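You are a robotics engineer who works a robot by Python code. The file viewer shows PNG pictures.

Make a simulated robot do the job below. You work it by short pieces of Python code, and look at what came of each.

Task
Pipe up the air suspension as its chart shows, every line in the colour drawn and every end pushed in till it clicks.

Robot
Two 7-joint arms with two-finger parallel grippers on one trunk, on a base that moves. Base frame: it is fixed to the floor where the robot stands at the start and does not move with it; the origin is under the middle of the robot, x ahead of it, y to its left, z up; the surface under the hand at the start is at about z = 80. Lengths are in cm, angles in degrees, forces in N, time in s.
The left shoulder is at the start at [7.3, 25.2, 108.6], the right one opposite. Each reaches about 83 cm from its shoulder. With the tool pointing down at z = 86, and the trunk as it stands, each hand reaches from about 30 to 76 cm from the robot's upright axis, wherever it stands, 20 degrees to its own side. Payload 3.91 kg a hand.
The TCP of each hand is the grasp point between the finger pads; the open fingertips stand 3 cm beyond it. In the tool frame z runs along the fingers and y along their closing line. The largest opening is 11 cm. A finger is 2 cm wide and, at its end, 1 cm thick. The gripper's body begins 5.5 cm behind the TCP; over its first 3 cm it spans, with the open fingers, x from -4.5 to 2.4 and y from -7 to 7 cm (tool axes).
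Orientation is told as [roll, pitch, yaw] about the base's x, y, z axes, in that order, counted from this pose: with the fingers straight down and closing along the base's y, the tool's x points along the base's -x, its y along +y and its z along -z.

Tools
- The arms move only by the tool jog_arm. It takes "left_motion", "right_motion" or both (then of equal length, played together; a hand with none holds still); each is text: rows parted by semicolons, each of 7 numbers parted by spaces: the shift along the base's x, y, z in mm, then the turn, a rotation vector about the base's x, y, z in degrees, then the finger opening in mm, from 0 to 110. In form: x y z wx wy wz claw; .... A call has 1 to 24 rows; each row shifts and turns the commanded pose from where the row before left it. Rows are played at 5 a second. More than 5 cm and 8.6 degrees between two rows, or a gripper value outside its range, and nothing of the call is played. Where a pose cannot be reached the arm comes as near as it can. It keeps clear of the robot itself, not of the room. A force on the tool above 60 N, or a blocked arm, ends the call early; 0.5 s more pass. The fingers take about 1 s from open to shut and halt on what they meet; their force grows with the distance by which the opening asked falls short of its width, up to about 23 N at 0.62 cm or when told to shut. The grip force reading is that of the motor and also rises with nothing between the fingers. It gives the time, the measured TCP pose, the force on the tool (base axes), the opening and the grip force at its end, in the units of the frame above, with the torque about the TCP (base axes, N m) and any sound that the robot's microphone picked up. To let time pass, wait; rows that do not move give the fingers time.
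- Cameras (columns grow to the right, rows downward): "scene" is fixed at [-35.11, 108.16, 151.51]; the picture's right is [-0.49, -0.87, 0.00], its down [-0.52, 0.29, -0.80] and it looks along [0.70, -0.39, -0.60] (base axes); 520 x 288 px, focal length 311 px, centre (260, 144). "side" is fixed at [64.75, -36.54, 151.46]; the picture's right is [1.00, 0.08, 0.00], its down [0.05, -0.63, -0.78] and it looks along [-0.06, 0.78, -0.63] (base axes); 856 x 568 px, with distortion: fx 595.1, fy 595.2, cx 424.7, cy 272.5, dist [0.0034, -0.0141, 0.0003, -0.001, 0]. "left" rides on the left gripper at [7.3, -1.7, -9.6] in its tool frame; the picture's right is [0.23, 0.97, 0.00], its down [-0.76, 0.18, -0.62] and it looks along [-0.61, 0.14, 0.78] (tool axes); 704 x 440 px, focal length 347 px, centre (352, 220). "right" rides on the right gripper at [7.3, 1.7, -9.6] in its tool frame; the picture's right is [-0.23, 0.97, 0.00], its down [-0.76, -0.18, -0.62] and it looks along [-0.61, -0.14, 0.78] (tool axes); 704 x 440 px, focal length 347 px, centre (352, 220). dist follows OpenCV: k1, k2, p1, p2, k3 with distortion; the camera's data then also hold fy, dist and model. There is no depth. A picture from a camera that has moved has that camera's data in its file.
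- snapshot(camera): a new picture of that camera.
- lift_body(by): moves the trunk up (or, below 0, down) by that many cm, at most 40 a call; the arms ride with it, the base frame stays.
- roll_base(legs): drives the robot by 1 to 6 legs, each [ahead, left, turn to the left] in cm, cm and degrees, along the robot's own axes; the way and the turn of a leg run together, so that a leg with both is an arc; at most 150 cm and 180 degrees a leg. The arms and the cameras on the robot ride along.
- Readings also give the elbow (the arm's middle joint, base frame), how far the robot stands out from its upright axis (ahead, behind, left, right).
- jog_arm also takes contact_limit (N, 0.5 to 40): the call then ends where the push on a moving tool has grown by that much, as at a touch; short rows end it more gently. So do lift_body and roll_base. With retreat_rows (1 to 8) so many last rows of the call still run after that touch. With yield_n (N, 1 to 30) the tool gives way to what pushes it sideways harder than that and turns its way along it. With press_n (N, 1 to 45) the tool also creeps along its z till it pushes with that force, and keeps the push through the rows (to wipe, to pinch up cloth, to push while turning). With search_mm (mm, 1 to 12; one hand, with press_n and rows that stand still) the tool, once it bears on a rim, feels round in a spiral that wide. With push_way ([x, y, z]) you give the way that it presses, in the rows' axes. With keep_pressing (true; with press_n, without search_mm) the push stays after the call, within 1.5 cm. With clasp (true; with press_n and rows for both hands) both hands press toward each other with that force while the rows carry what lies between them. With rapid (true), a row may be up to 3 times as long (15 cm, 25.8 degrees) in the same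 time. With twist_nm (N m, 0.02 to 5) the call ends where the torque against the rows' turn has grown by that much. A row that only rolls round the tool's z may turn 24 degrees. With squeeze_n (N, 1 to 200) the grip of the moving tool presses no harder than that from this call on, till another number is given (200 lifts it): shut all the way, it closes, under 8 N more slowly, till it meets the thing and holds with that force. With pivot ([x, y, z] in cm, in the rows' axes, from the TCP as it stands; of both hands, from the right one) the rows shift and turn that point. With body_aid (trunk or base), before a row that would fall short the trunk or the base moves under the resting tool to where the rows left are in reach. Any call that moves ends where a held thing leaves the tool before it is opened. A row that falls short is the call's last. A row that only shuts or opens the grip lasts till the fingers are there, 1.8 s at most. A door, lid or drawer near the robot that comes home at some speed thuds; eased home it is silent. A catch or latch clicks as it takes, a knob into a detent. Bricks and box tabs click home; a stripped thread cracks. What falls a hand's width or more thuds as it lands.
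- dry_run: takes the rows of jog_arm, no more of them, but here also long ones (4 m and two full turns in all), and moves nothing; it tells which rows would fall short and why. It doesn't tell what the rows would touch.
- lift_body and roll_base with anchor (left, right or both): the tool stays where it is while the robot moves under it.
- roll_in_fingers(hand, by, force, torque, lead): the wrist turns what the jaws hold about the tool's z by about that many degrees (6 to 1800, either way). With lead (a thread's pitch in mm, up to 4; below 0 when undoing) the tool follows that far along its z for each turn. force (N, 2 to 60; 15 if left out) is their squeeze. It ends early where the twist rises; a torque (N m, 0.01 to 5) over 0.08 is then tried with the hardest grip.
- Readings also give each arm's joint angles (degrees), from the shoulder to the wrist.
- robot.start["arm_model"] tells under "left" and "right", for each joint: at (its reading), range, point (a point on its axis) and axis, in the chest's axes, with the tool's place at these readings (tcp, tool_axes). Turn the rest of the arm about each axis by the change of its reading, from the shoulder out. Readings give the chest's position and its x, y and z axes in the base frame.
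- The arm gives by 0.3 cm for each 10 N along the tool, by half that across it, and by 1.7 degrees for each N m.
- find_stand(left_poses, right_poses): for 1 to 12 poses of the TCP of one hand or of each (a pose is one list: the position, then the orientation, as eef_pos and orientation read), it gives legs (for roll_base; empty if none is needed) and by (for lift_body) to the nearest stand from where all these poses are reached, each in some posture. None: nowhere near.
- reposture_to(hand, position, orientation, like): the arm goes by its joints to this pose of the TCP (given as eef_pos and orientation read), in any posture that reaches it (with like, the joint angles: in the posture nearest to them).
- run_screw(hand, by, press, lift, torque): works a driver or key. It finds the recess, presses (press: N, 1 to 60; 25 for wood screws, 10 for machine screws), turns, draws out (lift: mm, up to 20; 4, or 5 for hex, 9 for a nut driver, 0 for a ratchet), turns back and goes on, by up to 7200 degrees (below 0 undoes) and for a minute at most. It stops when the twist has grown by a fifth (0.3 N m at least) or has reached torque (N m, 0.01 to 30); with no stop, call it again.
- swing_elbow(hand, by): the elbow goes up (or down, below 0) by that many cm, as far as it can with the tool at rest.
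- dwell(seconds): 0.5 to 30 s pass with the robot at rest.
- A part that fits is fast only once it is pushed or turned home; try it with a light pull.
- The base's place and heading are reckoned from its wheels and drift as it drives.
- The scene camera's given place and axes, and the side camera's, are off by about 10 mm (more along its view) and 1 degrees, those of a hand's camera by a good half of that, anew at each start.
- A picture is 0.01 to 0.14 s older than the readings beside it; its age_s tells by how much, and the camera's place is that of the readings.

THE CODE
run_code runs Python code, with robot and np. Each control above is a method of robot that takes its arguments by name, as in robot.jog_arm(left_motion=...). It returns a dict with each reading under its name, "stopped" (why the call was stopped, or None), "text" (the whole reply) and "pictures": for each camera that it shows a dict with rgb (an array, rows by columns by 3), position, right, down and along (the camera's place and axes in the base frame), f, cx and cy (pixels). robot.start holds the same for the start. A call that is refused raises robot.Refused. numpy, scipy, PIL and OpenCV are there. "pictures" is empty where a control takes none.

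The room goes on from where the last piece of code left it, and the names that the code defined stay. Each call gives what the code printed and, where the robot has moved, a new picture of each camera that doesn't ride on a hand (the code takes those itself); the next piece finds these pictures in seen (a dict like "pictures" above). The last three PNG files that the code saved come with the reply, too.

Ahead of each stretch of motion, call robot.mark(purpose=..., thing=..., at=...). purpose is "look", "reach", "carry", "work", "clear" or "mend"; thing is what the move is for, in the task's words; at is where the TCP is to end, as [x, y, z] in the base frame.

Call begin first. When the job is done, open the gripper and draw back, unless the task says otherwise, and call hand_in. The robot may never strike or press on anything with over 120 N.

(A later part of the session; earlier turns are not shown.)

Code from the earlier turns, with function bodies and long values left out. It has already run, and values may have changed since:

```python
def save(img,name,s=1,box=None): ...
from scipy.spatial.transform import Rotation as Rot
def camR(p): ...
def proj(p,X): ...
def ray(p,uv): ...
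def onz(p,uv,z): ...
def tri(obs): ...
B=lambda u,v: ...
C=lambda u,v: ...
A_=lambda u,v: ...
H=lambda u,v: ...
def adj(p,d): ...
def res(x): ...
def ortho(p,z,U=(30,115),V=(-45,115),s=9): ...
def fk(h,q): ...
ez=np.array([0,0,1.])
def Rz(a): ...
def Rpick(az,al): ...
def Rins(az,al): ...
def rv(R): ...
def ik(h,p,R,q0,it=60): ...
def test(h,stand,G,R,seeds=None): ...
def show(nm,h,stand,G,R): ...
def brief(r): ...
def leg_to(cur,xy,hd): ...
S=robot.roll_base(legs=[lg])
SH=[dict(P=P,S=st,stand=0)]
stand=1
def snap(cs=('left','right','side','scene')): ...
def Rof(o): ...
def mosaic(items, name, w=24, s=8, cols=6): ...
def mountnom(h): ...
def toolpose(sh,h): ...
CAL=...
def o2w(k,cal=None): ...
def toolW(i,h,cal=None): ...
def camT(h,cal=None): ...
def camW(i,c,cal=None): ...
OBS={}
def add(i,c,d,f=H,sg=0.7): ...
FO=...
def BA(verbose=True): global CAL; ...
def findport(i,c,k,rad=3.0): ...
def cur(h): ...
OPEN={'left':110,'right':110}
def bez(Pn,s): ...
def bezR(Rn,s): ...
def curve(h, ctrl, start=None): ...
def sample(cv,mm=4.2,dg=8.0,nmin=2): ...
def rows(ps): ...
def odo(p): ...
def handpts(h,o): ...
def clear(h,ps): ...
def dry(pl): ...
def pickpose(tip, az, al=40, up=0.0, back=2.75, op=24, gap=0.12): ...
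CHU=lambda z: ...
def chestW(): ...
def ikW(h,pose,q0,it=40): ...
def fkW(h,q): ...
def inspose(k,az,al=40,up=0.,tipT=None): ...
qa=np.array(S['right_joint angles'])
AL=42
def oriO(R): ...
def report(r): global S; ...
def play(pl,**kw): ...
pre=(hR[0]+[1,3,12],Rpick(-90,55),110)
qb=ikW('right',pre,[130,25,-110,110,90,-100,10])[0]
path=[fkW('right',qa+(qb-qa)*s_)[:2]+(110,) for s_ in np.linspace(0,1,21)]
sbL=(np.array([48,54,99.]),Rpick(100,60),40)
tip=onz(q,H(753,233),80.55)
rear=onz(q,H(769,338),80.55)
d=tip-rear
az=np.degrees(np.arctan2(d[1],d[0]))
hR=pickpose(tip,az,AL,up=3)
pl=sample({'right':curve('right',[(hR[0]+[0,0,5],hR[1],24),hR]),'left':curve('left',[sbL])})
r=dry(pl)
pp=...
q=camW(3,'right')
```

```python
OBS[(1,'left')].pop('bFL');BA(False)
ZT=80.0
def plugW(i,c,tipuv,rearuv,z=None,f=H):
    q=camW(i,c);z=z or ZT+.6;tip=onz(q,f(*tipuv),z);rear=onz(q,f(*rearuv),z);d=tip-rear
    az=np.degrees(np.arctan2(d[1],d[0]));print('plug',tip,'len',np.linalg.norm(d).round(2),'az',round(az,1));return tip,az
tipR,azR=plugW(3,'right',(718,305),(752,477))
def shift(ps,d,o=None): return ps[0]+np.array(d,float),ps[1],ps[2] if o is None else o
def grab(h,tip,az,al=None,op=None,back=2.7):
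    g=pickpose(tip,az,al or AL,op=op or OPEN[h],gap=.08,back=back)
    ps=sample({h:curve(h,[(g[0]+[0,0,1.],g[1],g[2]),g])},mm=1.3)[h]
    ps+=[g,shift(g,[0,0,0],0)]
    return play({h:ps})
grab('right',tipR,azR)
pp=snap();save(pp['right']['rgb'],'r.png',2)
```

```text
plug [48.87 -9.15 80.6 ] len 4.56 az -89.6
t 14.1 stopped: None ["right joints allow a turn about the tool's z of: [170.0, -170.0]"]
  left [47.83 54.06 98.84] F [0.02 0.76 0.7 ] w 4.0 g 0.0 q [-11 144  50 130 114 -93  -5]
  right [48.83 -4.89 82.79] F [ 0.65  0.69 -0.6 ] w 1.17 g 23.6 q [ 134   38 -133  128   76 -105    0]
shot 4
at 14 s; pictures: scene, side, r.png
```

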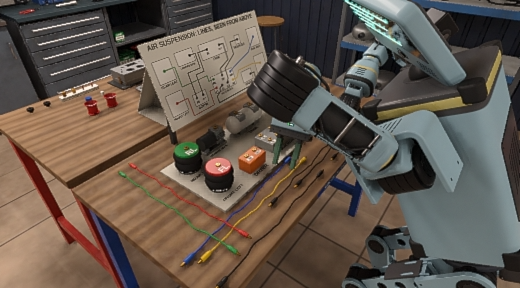

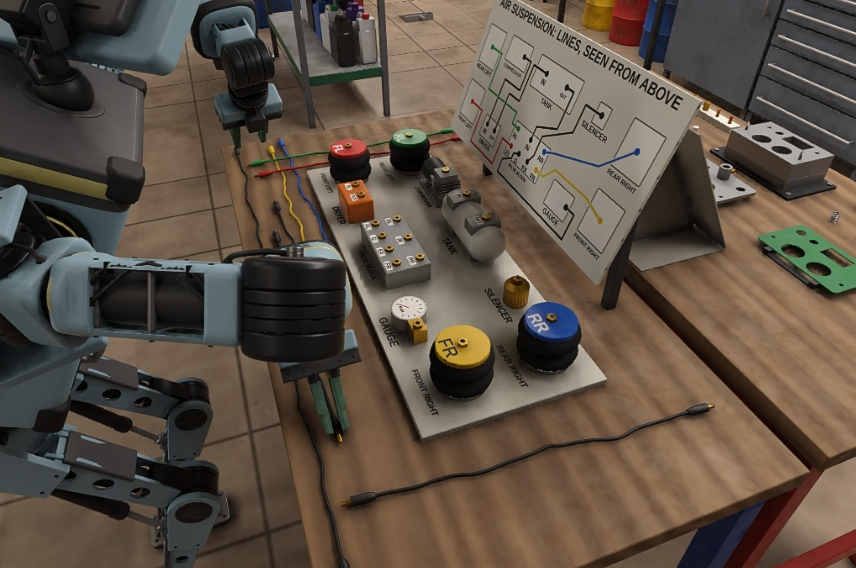

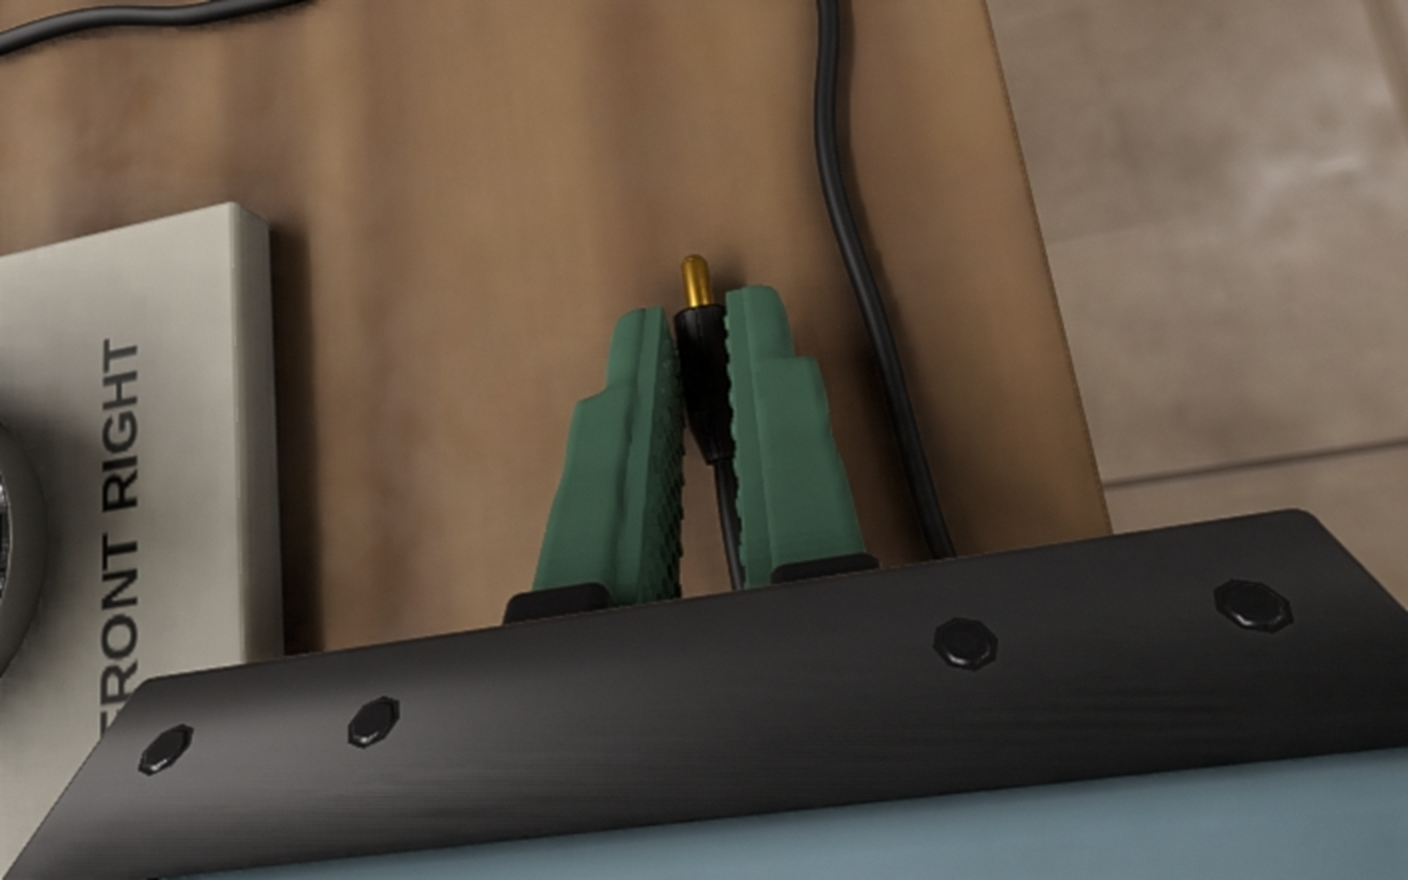

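```python
HELD={}
def held(i,h,tipuv,f=H):
    q=camW(i,h);tip=onz(q,f(*tipuv),ZT+.6);p,R=toolW(i,h);t=R.T@(tip-p);d=R[:,2].copy();d[2]=0;d/=np.linalg.norm(d)
    HELD[h]=dict(tip=t,d=R.T@d,uv=np.array(f(*tipuv)),i=i);print('held',h,t,R.T@d)
held(4,'right',(693,254))
c=cur('right')
hold=(np.array([51,0.,92]),Rpick(-90,90),0)
plR=sample({'right':curve('right',[shift(c,[0,.5,5],0),hold])})
dry(plR)
tipL=CAL['X']['k2L'];pk=pickpose(tipL,90,AL,op=24)
pre=(pk[0]+[0,1,9],Rpick(90,50),40)
qa=np.array(S['left_joint angles']);qb=ikW('left',pre,[130,10,-120,110,100,-100,10])[0];print(qb)
path=[fkW('left',qa+(qb-qa)*s_)[:2]+(40,) for s_ in np.linspace(0,1,11)];print(clear('left',path))
for p in path:print(p[0],p[1][:,2])
dry(sample({'left':curve('left',[shift(pk,[0,0,8]),pk])}))
for nm,ps in [('pick',pk),('vIN-30',inspose('vIN',-30)),('vIN0',inspose('vIN',0))]:
    q,e,m,pts=ikW('left',ps,qa);print(nm,np.round(q),round(e,1),round(m),pts[3])
```

```text
held right [1.2  0.02 4.65] [ 0.67 -0.    0.74]
right 8 rows {'fing': (0.0, 'table', 0), 'body': (3.1, 'table', 0), 'cam': (13.6, 'table', 0), 'wrist': (7.5, 'table', 0)}
every row is in reach
[ 142.77   14.23 -114.96  120.45  106.41 -102.83    8.71]
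{'fing': (5.1, 'table', 6), 'body': (8.0, 'FL', 6), 'cam': (15.7, 'table', 6), 'wrist': (12.3, 'FL', 6)}
[47.73 53.96 98.92] [-0.09  0.49 -0.87]
[ 47.38  62.49 100.97] [-0.16  0.41 -0.9 ]
[ 45.26  68.03 100.11] [-0.2   0.24 -0.95]
[43.65 69.57 96.84] [-0.22  0.02 -0.97]
[43.69 67.08 92.94] [-0.24 -0.19 -0.95]
[44.96 61.48 90.2 ] [-0.3  -0.31 -0.9 ]
[46.2  54.39 89.27] [-0.37 -0.32 -0.87]
[46.49 47.7  89.55] [-0.42 -0.19 -0.89]
[46.1  43.05 90.03] [-0.38  0.05 -0.92]
[46.31 41.42 90.41] [-0.23  0.35 -0.91]
[48.31 42.83 91.84] [-0.    0.64 -0.77]
left 6 rows {'fing': (0.1, 'table', 6), 'body': (3.2, 'table', 6), 'cam': (13.6, 'table', 6), 'wrist': (7.5, 'table', 6)}
left hand would fall short: row 2, 3, 4, 5, 6 (row 2: joint 2, 6 at its end (1 is at the shoulder); short by 0.9 cm and 1.0 degrees; another posture of the arm reaches the last pose; with body_aid the robot looks for a place from which the rows are in reach)
pick [ -64.  147.   72.  115.   90. -115.   19.] 22.1 0 [ 48.31  68.63 104.93]
vIN-30 [-53. 147.  76. 105.  55. -56.  66.] 12.8 0 [ 48.47  68.57 110.82]
vIN0 [-58. 147.  81. 106.  49. -84.  96.] 26.4 0 [ 48.58  68.53 108.99]
at 14 s; pictures: scene, side
```

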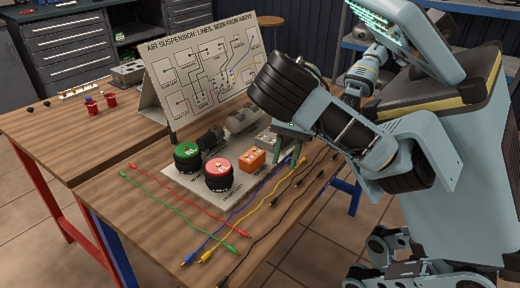

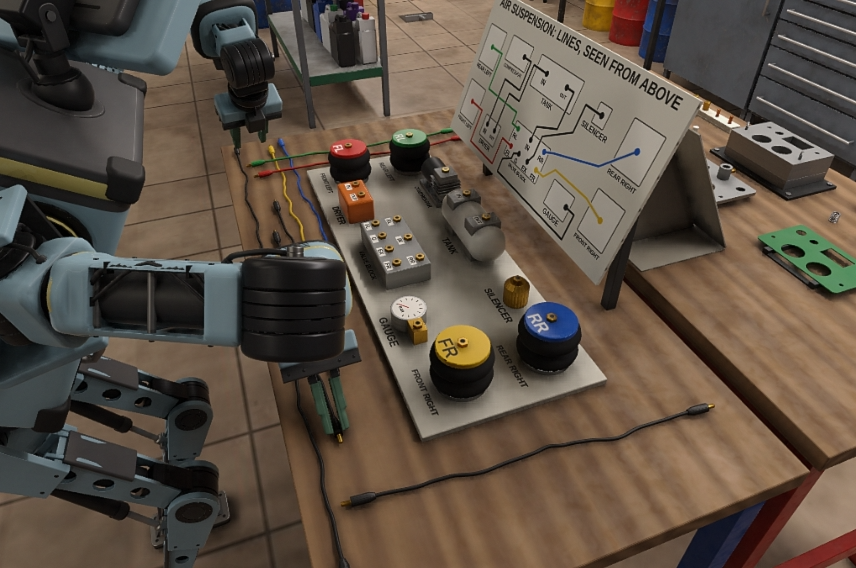

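```python
robot.mark(purpose='carry',thing='right end of the black line',at=odo(hold[0]))
play(plR)
pre=(pk[0]+[0,1,10],Rpick(90,50),40)
qb=ikW('left',pre,[130,10,-120,110,100,-100,10])[0]
robot.mark(purpose='reach',thing='left end of the black line',at=odo(pk[0]))
r=robot.reposture_to(hand='left',position=odo(pre[0]),orientation=oriO(pre[1]),like=[float(x) for x in qb]);report(r)
pp=snap();save(pp['right']['rgb'],'r.png',2);save(pp['left']['rgb'],'l.png',2)
```

```text
t 16.2 stopped: None ["right joints allow a turn about the tool's z of: [200.0, -140.0]"]
  left [47.81 54.06 98.82] F [ 0.09 -0.04 -0.2 ] w 4.0 g 0.0 q [-12 144  50 130 114 -92  -5]
  right [50.93  0.03 92.06] F [ 0.75  0.21 -0.4 ] w 1.17 g 22.9 q [ 145   64 -113  130   98  -82  -27]
Traceback (most recent call last):
  File "code18", line 7, in <module>
    r=robot.reposture_to(hand='left',position=odo(pre[0]),orientation=oriO(pre[1]),like=[float(x) for x in qb]);report(r)
Refused: it found no way there; nothing moved
at 16 s; pictures: scene, side
```

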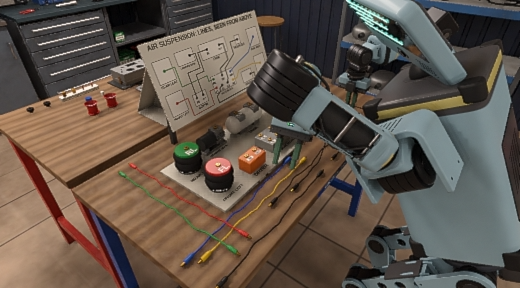

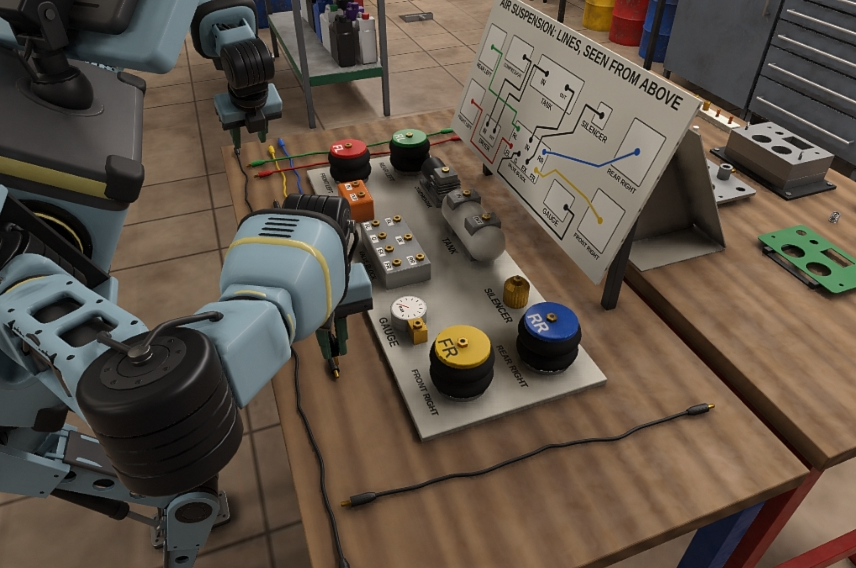

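```python
pp=snap();save(pp['right']['rgb'],'r.png',2)
qa=np.array(S['left_joint angles']);p0=cur('left')[0]
cands=[]
for dv in [0,4,8]:
  for up in [9,13]:
    for al in [45,60]:
      for q0 in [[130,10,-120,110,100,-100,10],[160,30,-120,110,120,-100,10]]:
        pre=(pk[0]+[0,1+dv,up],Rpick(90,al),40)
        qb,e,m,_=ikW('left',pre,q0,10)
        ss=np.linspace(0,1,21);path=[fkW('left',qa+(qb-qa)*s_)[:2]+(40,) for s_ in ss]
        dev=max(np.linalg.norm(p[0]-(p0+(pre[0]-p0)*s_)) for p,s_ in zip(path,ss));sink=min(p0[2],pre[0][2])-min(p[0][2] for p in path)
        cl=min(v[0] for v in clear('left',path).values())
        cands.append((dv,up,al,pre,qb,dev,sink,cl));print(dv,up,al,np.round(qb),round(e,1),round(dev,1),round(sink,1),cl)
```

```text
shot 5
0 9 45 [ 141.   12. -116.  119.  107. -106.   10.] 0.0 19.5 3.1 4.6
0 9 45 [ 145.   10. -119.  119.  109. -103.    9.] 0.0 19.1 2.8 4.9
0 9 60 [ 141.   21. -111.  124.  103.  -99.    8.] 0.0 19.3 1.8 5.9
0 9 60 [ 145.   20. -114.  124.  105.  -95.    7.] 0.0 18.8 1.5 6.3
0 13 45 [ 146.   13. -113.  119.  111. -109.    8.] 0.0 19.3 4.6 7.1
0 13 45 [ 149.   12. -116.  119.  113. -106.    6.] 0.0 18.9 4.3 7.3
0 13 60 [ 145.   23. -107.  124.  108. -102.    6.] 0.0 19.1 3.3 8.5
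0 13 60 [ 149.   21. -111.  124.  110.  -98.    4.] 0.0 18.6 3.0 8.7
4 9 45 [ 143.   18. -118.  124.  104. -106.    8.] 0.0 18.7 3.4 4.4
4 9 45 [ 145.   17. -121.  124.  105. -103.    8.] 0.0 18.4 3.2 4.6
4 9 60 [ 142.   29. -113.  129.  101.  -99.    5.] 0.0 18.5 2.1 5.8
4 9 60 [ 146.   27. -116.  129.  102.  -95.    4.] 0.0 18.2 1.9 6.0
4 13 45 [ 147.   20. -115.  124.  108. -109.    6.] 0.0 18.5 4.8 7.0
4 13 45 [ 150.   18. -118.  124.  109. -106.    5.] 0.0 18.2 4.6 7.1
4 13 60 [ 147.   30. -110.  128.  106. -102.    3.] 0.0 18.3 3.4 8.5
4 13 60 [ 150.   29. -113.  128.  107.  -99.    2.] 0.0 18.0 3.3 8.6
8 9 45 [ 144.   25. -121.  128.  100. -106.    6.] 0.0 18.1 3.8 4.0
8 9 45 [ 146.   24. -123.  128.  101. -104.    5.] 0.0 17.9 3.7 4.2
8 9 60 [ 144.   36. -116.  132.   97.  -99.    1.] 0.0 18.1 2.4 5.7
8 9 60 [ 147.   35. -119.  132.   98.  -97.    1.] 0.0 17.8 2.3 5.7
8 13 45 [ 149.   27. -117.  129.  105. -109.    3.] 0.0 17.9 5.1 6.7
8 13 45 [ 151.   26. -120.  129.  106. -107.    3.] 0.0 17.7 5.0 6.9
8 13 60 [ 148.   37. -112.  132.  103. -102.   -1.] 0.0 17.8 3.6 8.4
8 13 60 [ 151.   36. -115.  132.  104. -100.   -2.] 0.0 17.6 3.6 8.4
at 16 s; pictures: r.png
```

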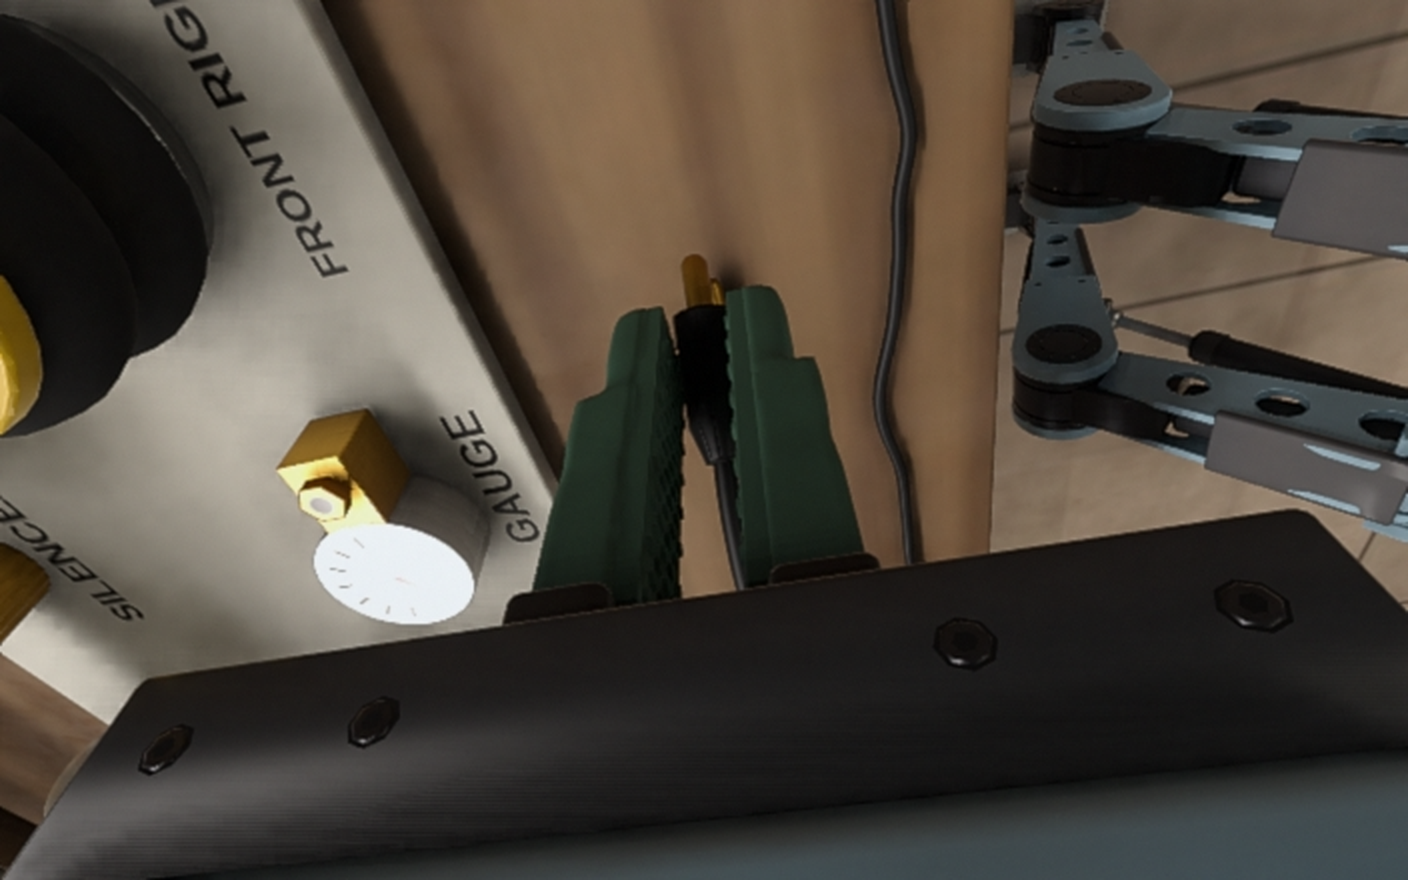

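```python
robot.mark(purpose='reach',thing='left end of the black line',at=odo(pk[0]))
for j in [7,15,23,11,19]:
    dv,up,al,pre,qb=cands[j][:5]
    try:
        r=robot.reposture_to(hand='left',position=odo(pre[0]),orientation=oriO(pre[1]),like=[float(x) for x in qb]);report(r);print('ok',j);break
    except robot.Refused as e:print(j,e)
pp=snap();save(pp['left']['rgb'],'l.png',2)
```

```text
7 it found no way there; nothing moved
15 it found no way there; nothing moved
23 it found no way there; nothing moved
11 it found no way there; nothing moved
t 22.8 stopped: None []
  left [48.29 50.88 91.77] F [-0.28 -0.86 -0.1 ] w 4.0 g 0.1 q [ 144   36 -115  132   98 -100    1]
  right [50.94  0.06 92.04] F [ 0.35 -1.15  0.  ] w 1.17 g 23.1 q [ 146   63 -114  130   98  -82  -27]
ok 19
shot 6
at 23 s; pictures: scene, side, l.png
```

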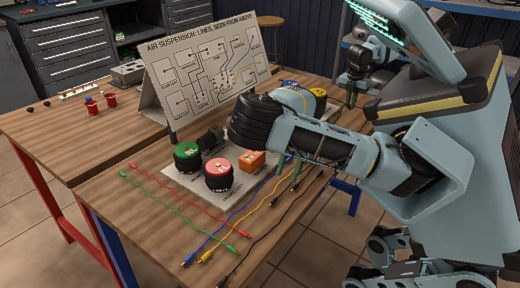

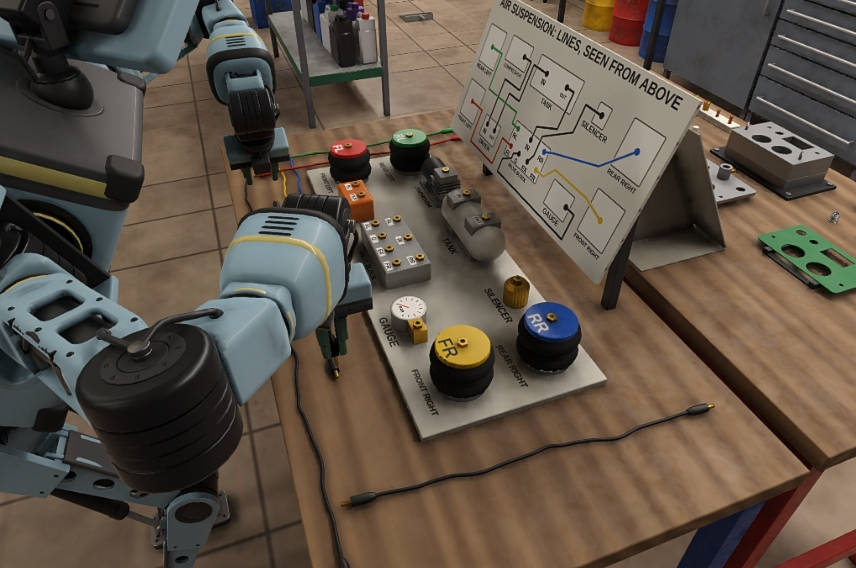

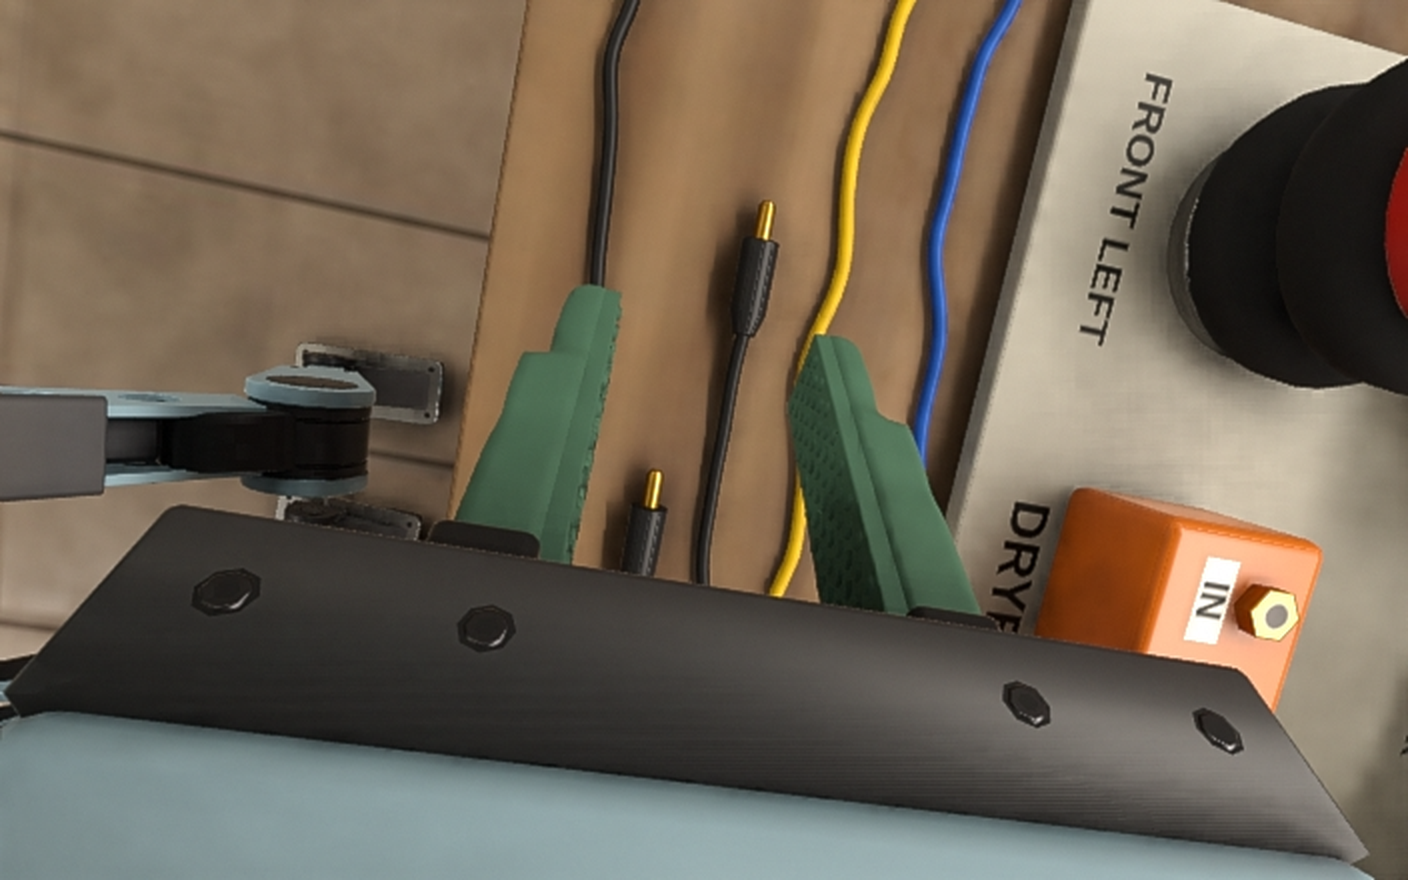

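```python
def addports(i,c,ks,thr=15,rad=4):
    it=[]
    for k in ks:
        uv,sc,c0=findport(i,c,k,rad);print(i,c,k,'score',round(sc),'off',uv-c0)
        if sc>thr:OBS.setdefault((i,c),{})[k]=(uv,.4)
add(6,'left',dict(k1L=(767,201)));addports(6,'left',['dIN']);addports(5,'right',['gauge']);addports(2,'right',['FR'])
BA()
tipL,azL=plugW(6,'left',(655,470),(638,570))
hL=pickpose(tipL,azL,AL,up=3,op=22)
pl=sample({'left':curve('left',[shift(hL,[0,0,3]),hL])});r=dry(pl)
if 'every row' in r['text']:
    play(pl);pp=snap();save(pp['left']['rgb'],'l.png',2)
```

```text
6 left dIN score 60 off [ 0.3 -0.5]
5 right gauge score 29 off [-0.4  3. ]
2 right FR score 18 off [0.2 0. ]
rms 0.53 fg [0.97 2.97 0.1 ]
left [ 0.27 -0.11 -0.61  0.34  0.73  0.25] [0.05 0.03 0.07 0.09 0.13 0.1 ]
right [ 0.03 -0.21 -0.13 -0.42 -0.21 -0.63] [0.05 0.03 0.06 0.08 0.12 0.08]
stand 0 [ 0. -0.  0. -0.] [0. 0. 0. 0.]
stand 1 [ 0.15  0.85 -0.04  0.07] [0.07 0.07 0.04 0.12]
out: [(('fing', 'right'), [-0.0, -0.6, 0.5, -0.2, 0.2, -0.0, -0.5, -1.9, 0.4, -0.3, -0.6, 3.1, 0.1, 1.0])]
plug [48.21 47.98 80.6 ] len 3.65 az 91.3
left 4 rows {'fing': (3.1, 'table', 4), 'body': (6.2, 'table', 4), 'cam': (16.6, 'table', 4), 'wrist': (10.5, 'table', 4)}
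every row is in reach
t 24.2 stopped: None ["left joints allow a turn about the tool's z of: [180.0, -170.0]"]
  left [48.29 43.61 85.88] F [-0.03  0.89  0.5 ] w 2.16 g 0.0 q [ 135    8 -123  116  102 -104   13]
  right [50.91  0.03 92.02] F [-0.78 -0.74  0.3 ] w 1.17 g 23.0 q [ 146   63 -114  130   98  -82  -27]
shot 7
at 24 s; pictures: scene, side, l.png
```

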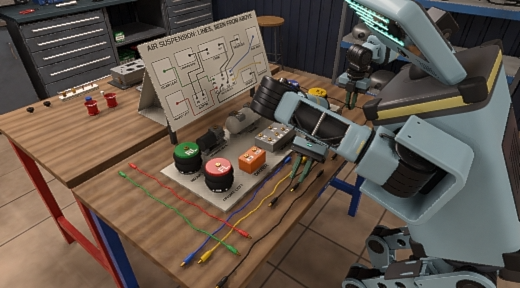

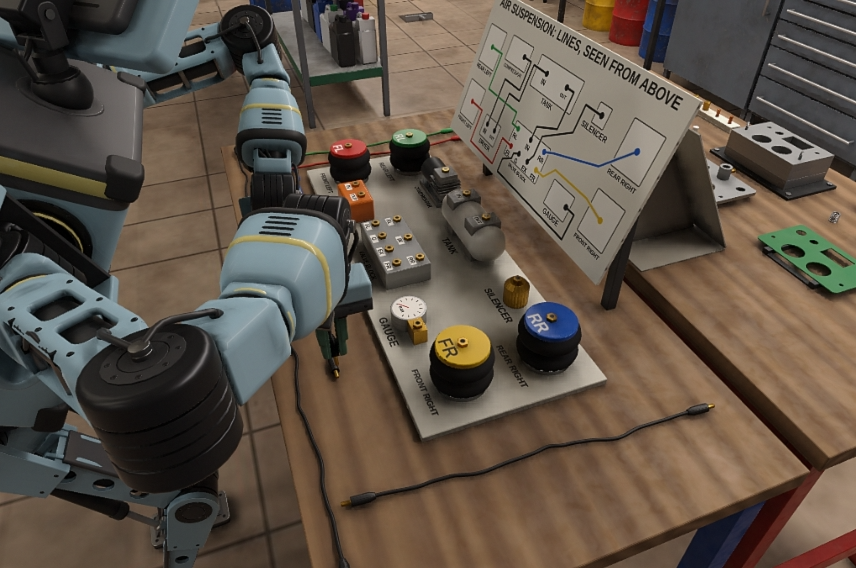

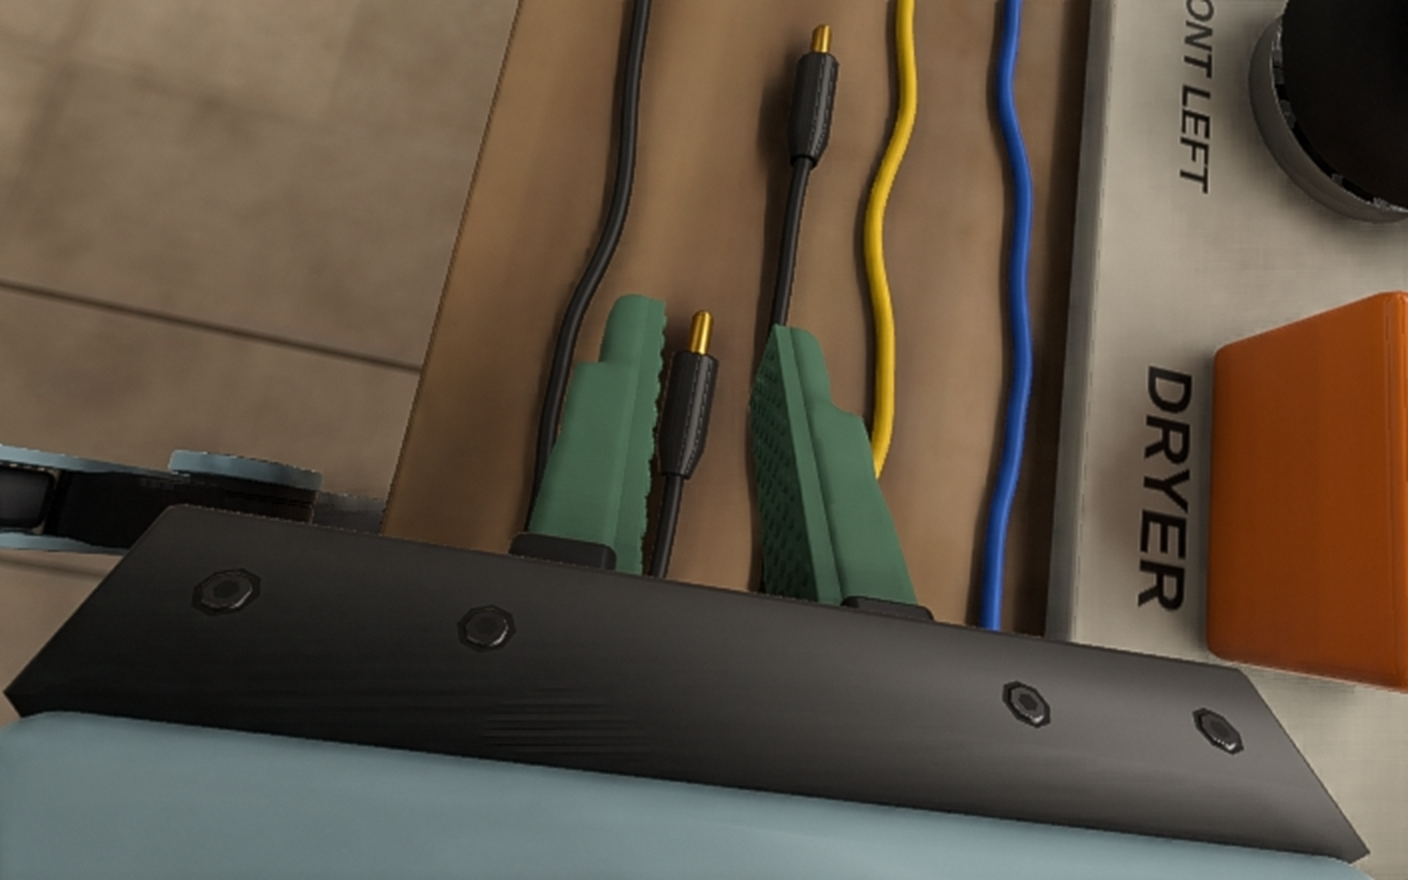

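```python
add(7,'left',dict(k1L=(823,24)))
FO['left']+=[((1,-1),2.16,H(666,300)),((1,1),2.16,H(778,325))]
FO['right']=[f for f in FO['right'] if not(f[0]==(-1,-1) and f[1]==2.44)]
BA()
tipL,azL=plugW(7,'left',(703,311),(676,476))
grab('left',tipL,azL)
pp=snap();save(pp['left']['rgb'],'l.png',2)
```

```text
rms 0.51 fg [0.98 2.96 0.11]
left [ 0.29 -0.14 -0.63  0.32  0.69  0.21] [0.05 0.03 0.06 0.09 0.13 0.1 ]
right [ 0.07 -0.19 -0.15 -0.41 -0.27 -0.62] [0.04 0.03 0.06 0.08 0.12 0.08]
stand 0 [ 0. -0.  0. -0.] [0. 0. 0. 0.]
stand 1 [ 0.14  0.86 -0.04  0.11] [0.07 0.07 0.04 0.11]
out: []
plug [48.23 48.04 80.6 ] len 4.56 az 91.1
t 25.8 stopped: None ["left joints allow a turn about the tool's z of: [180.0, -160.0]"]
  left [48.38 44.02 82.89] F [1.79 0.07 6.2 ] w 1.14 g 22.9 q [ 132    8 -125  114   98 -102   13]
  right [50.92  0.02 92.02] F [0.94 1.33 0.1 ] w 1.17 g 22.8 q [ 146   63 -114  130   98  -82  -27]
shot 8
at 26 s; pictures: scene, side, l.png
```

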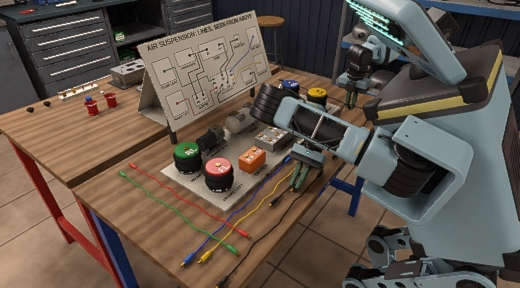

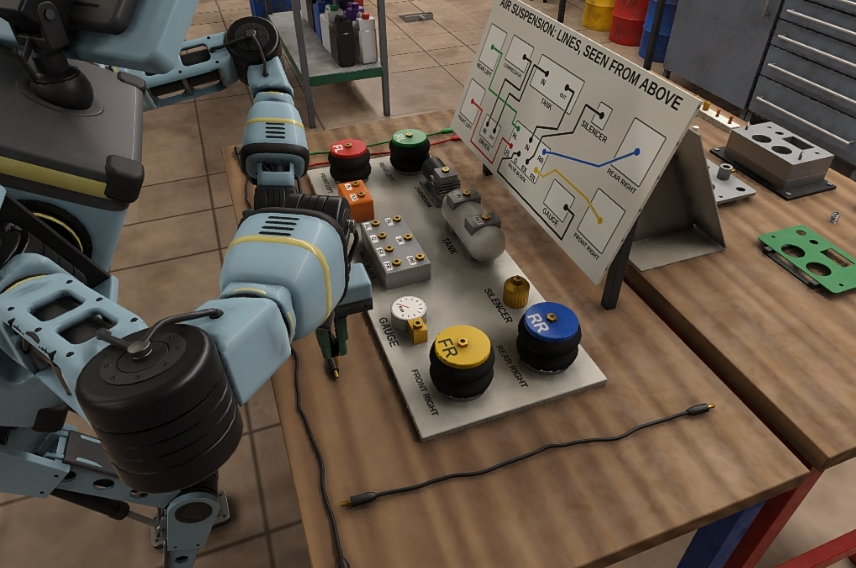

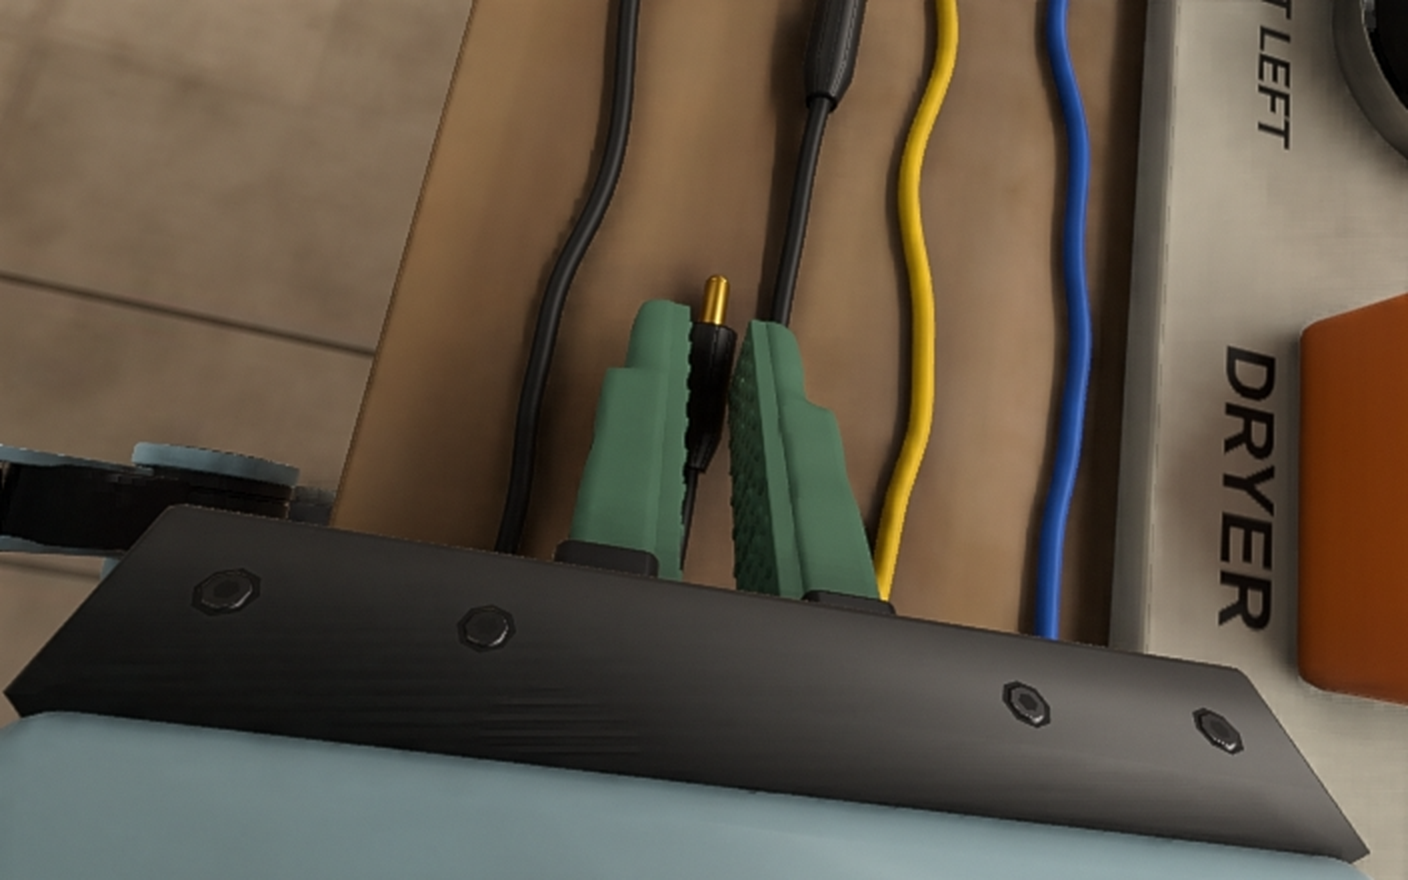

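```python
print(CAL['X']['k1L'],CAL['X']['k2R'],CAL['X']['vIN'],CAL['X']['tOUT'])
ZT=CAL['X']['k1L'][2]-.6;print(ZT)
held(4,'right',(693,254));held(8,'left',(718,275))
def ipose(h,k,az,up,op=0):
    d=HELD[h]['d'];al=np.degrees(np.arctan2(d[0],d[2]));R=Rins(az,al)
    return CAL['X'][k]+up*ez-R@HELD[h]['tip'],R,op
def joints(pl):
    for h,ps in pl.items():
        q=np.array(S[h+'_joint angles']);Qs=[];mm=99;ee=0
        for p in ps[1:]:
            q,e,m,pts=ikW(h,p,q,12);mm=min(mm,m);ee=max(ee,e)
        print(h,'end q',np.round(q),'min margin',round(mm),'err',round(ee,1),'elbow',pts[3])
AZ={'right':55,'left':-40}
eR=ipose('right','tOUT',55,1.5);eL=ipose('left','vIN',-40,5)
cL=cur('left');cR=cur('right')
pl=sample({'left':curve('left',[(cL[0]+[0,0,14],cL[1],0),(eL[0]+[-8,10,10],eL[1],0),eL]),
           'right':curve('right',[(cR[0]+[3,3,10],cR[1],0),(eR[0]+[-4,-5,7],eR[1],0),eR])})
dry(pl);joints(pl)
print([round(np.linalg.norm(a[0]-b[0])) for a,b in zip(pl['left'],pl['right'])])
```

```text
[50.17 57.68 80.74] [48.88 -9.11 80.75] [71.18 27.35 85.86] [84.89 22.7  89.91]
80.14128027135783
held right [1.28 0.03 4.51] [ 0.67 -0.    0.74]
held left [ 1.12 -0.07  4.51] [0.67 0.01 0.74]
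left 15 rows {'fing': (0.1, 'table', 0), 'body': (3.2, 'table', 0), 'cam': (9.5, 'dryer', 15), 'wrist': (7.6, 'table', 0)}
right 15 rows {'fing': (3.1, 'tank', 15), 'body': (6.5, 'chart', 15), 'cam': (9.5, 'tank', 15), 'wrist': (13.6, 'chart', 15)}
every row is in reach
left end q [113.  28. -80. 105.  59. -64.  40.] min margin 13 err 0.0 elbow [ 49.63  65.88 104.99]
right end q [111.  19. -67.  60.  85. -62. -19.] min margin 16 err 0.0 elbow [ 50.73  -5.62 104.21]
[45, 44, 42, 40, 38, 37, 35, 33, 31, 30, 28, 26, 24, 21, 18, 16]
at 26 s; pictures: scene, side
```

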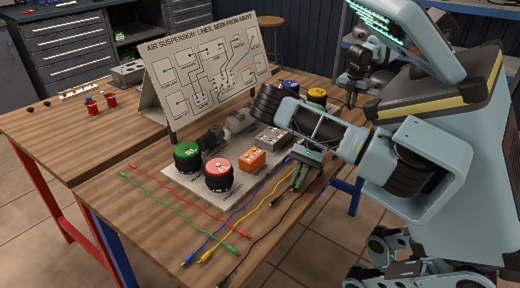

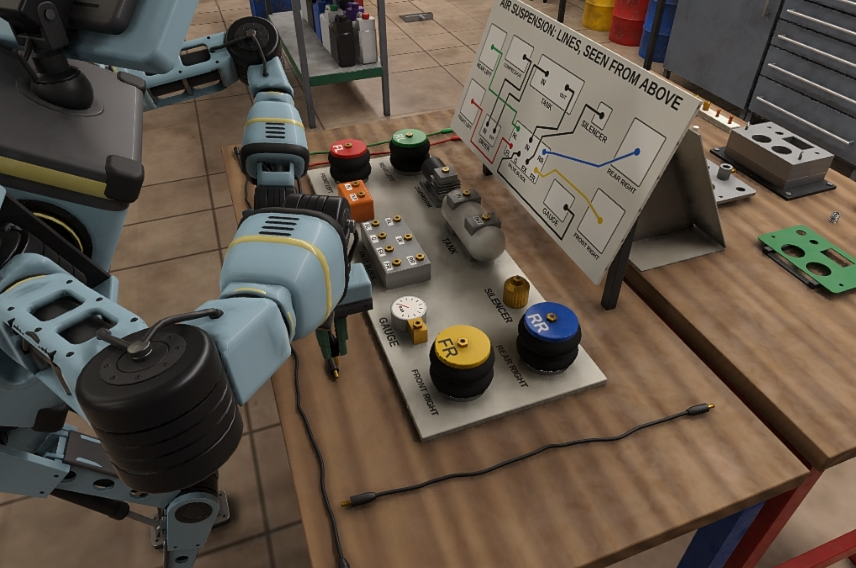

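```python
eR=ipose('right','tOUT',55,1.8);eL=ipose('left','vIN',-40,2.2)
pl=sample({'left':curve('left',[(cL[0]+[0,0,14],cL[1],0),(eL[0]+[-6,8,13],eL[1],0),eL]),
           'right':curve('right',[(cR[0]+[3,3,10],cR[1],0),(eR[0]+[-4,-5,7],eR[1],0),eR])},mm=3.6,dg=7)
r=dry(pl)
robot.mark(purpose='carry',thing='black line to tank OUT and valve block IN',at=odo(eR[0]))
if 'every row' in r['text']:
    play(pl);pp=snap();save(pp['right']['rgb'],'r.png',2);save(pp['left']['rgb'],'l.png',2)
```

```text
left 17 rows {'fing': (0.1, 'table', 0), 'body': (3.2, 'table', 0), 'cam': (7.2, 'valve', 17), 'wrist': (7.6, 'table', 0)}
right 17 rows {'fing': (3.4, 'tank', 17), 'body': (6.6, 'chart', 17), 'cam': (9.7, 'tank', 17), 'wrist': (13.7, 'chart', 17)}
every row is in reach
t 29.8 stopped: None ["left joints allow a turn about the tool's z of: [270.0, -180.0]", "right joints allow a turn about the tool's z of: [210.0, -150.0]"]
  left [69.52 28.74 92.24] F [0.07 0.63 0.5 ] w 1.13 g 23.0 q [ 128   28 -102  104   62  -49   50]
  right [83.79 20.98 95.79] F [ 0.34 -0.7   0.2 ] w 1.17 g 22.9 q [126  20 -98  60 111 -47 -22]
shot 9
at 30 s; pictures: scene, side, r.png, l.png
```

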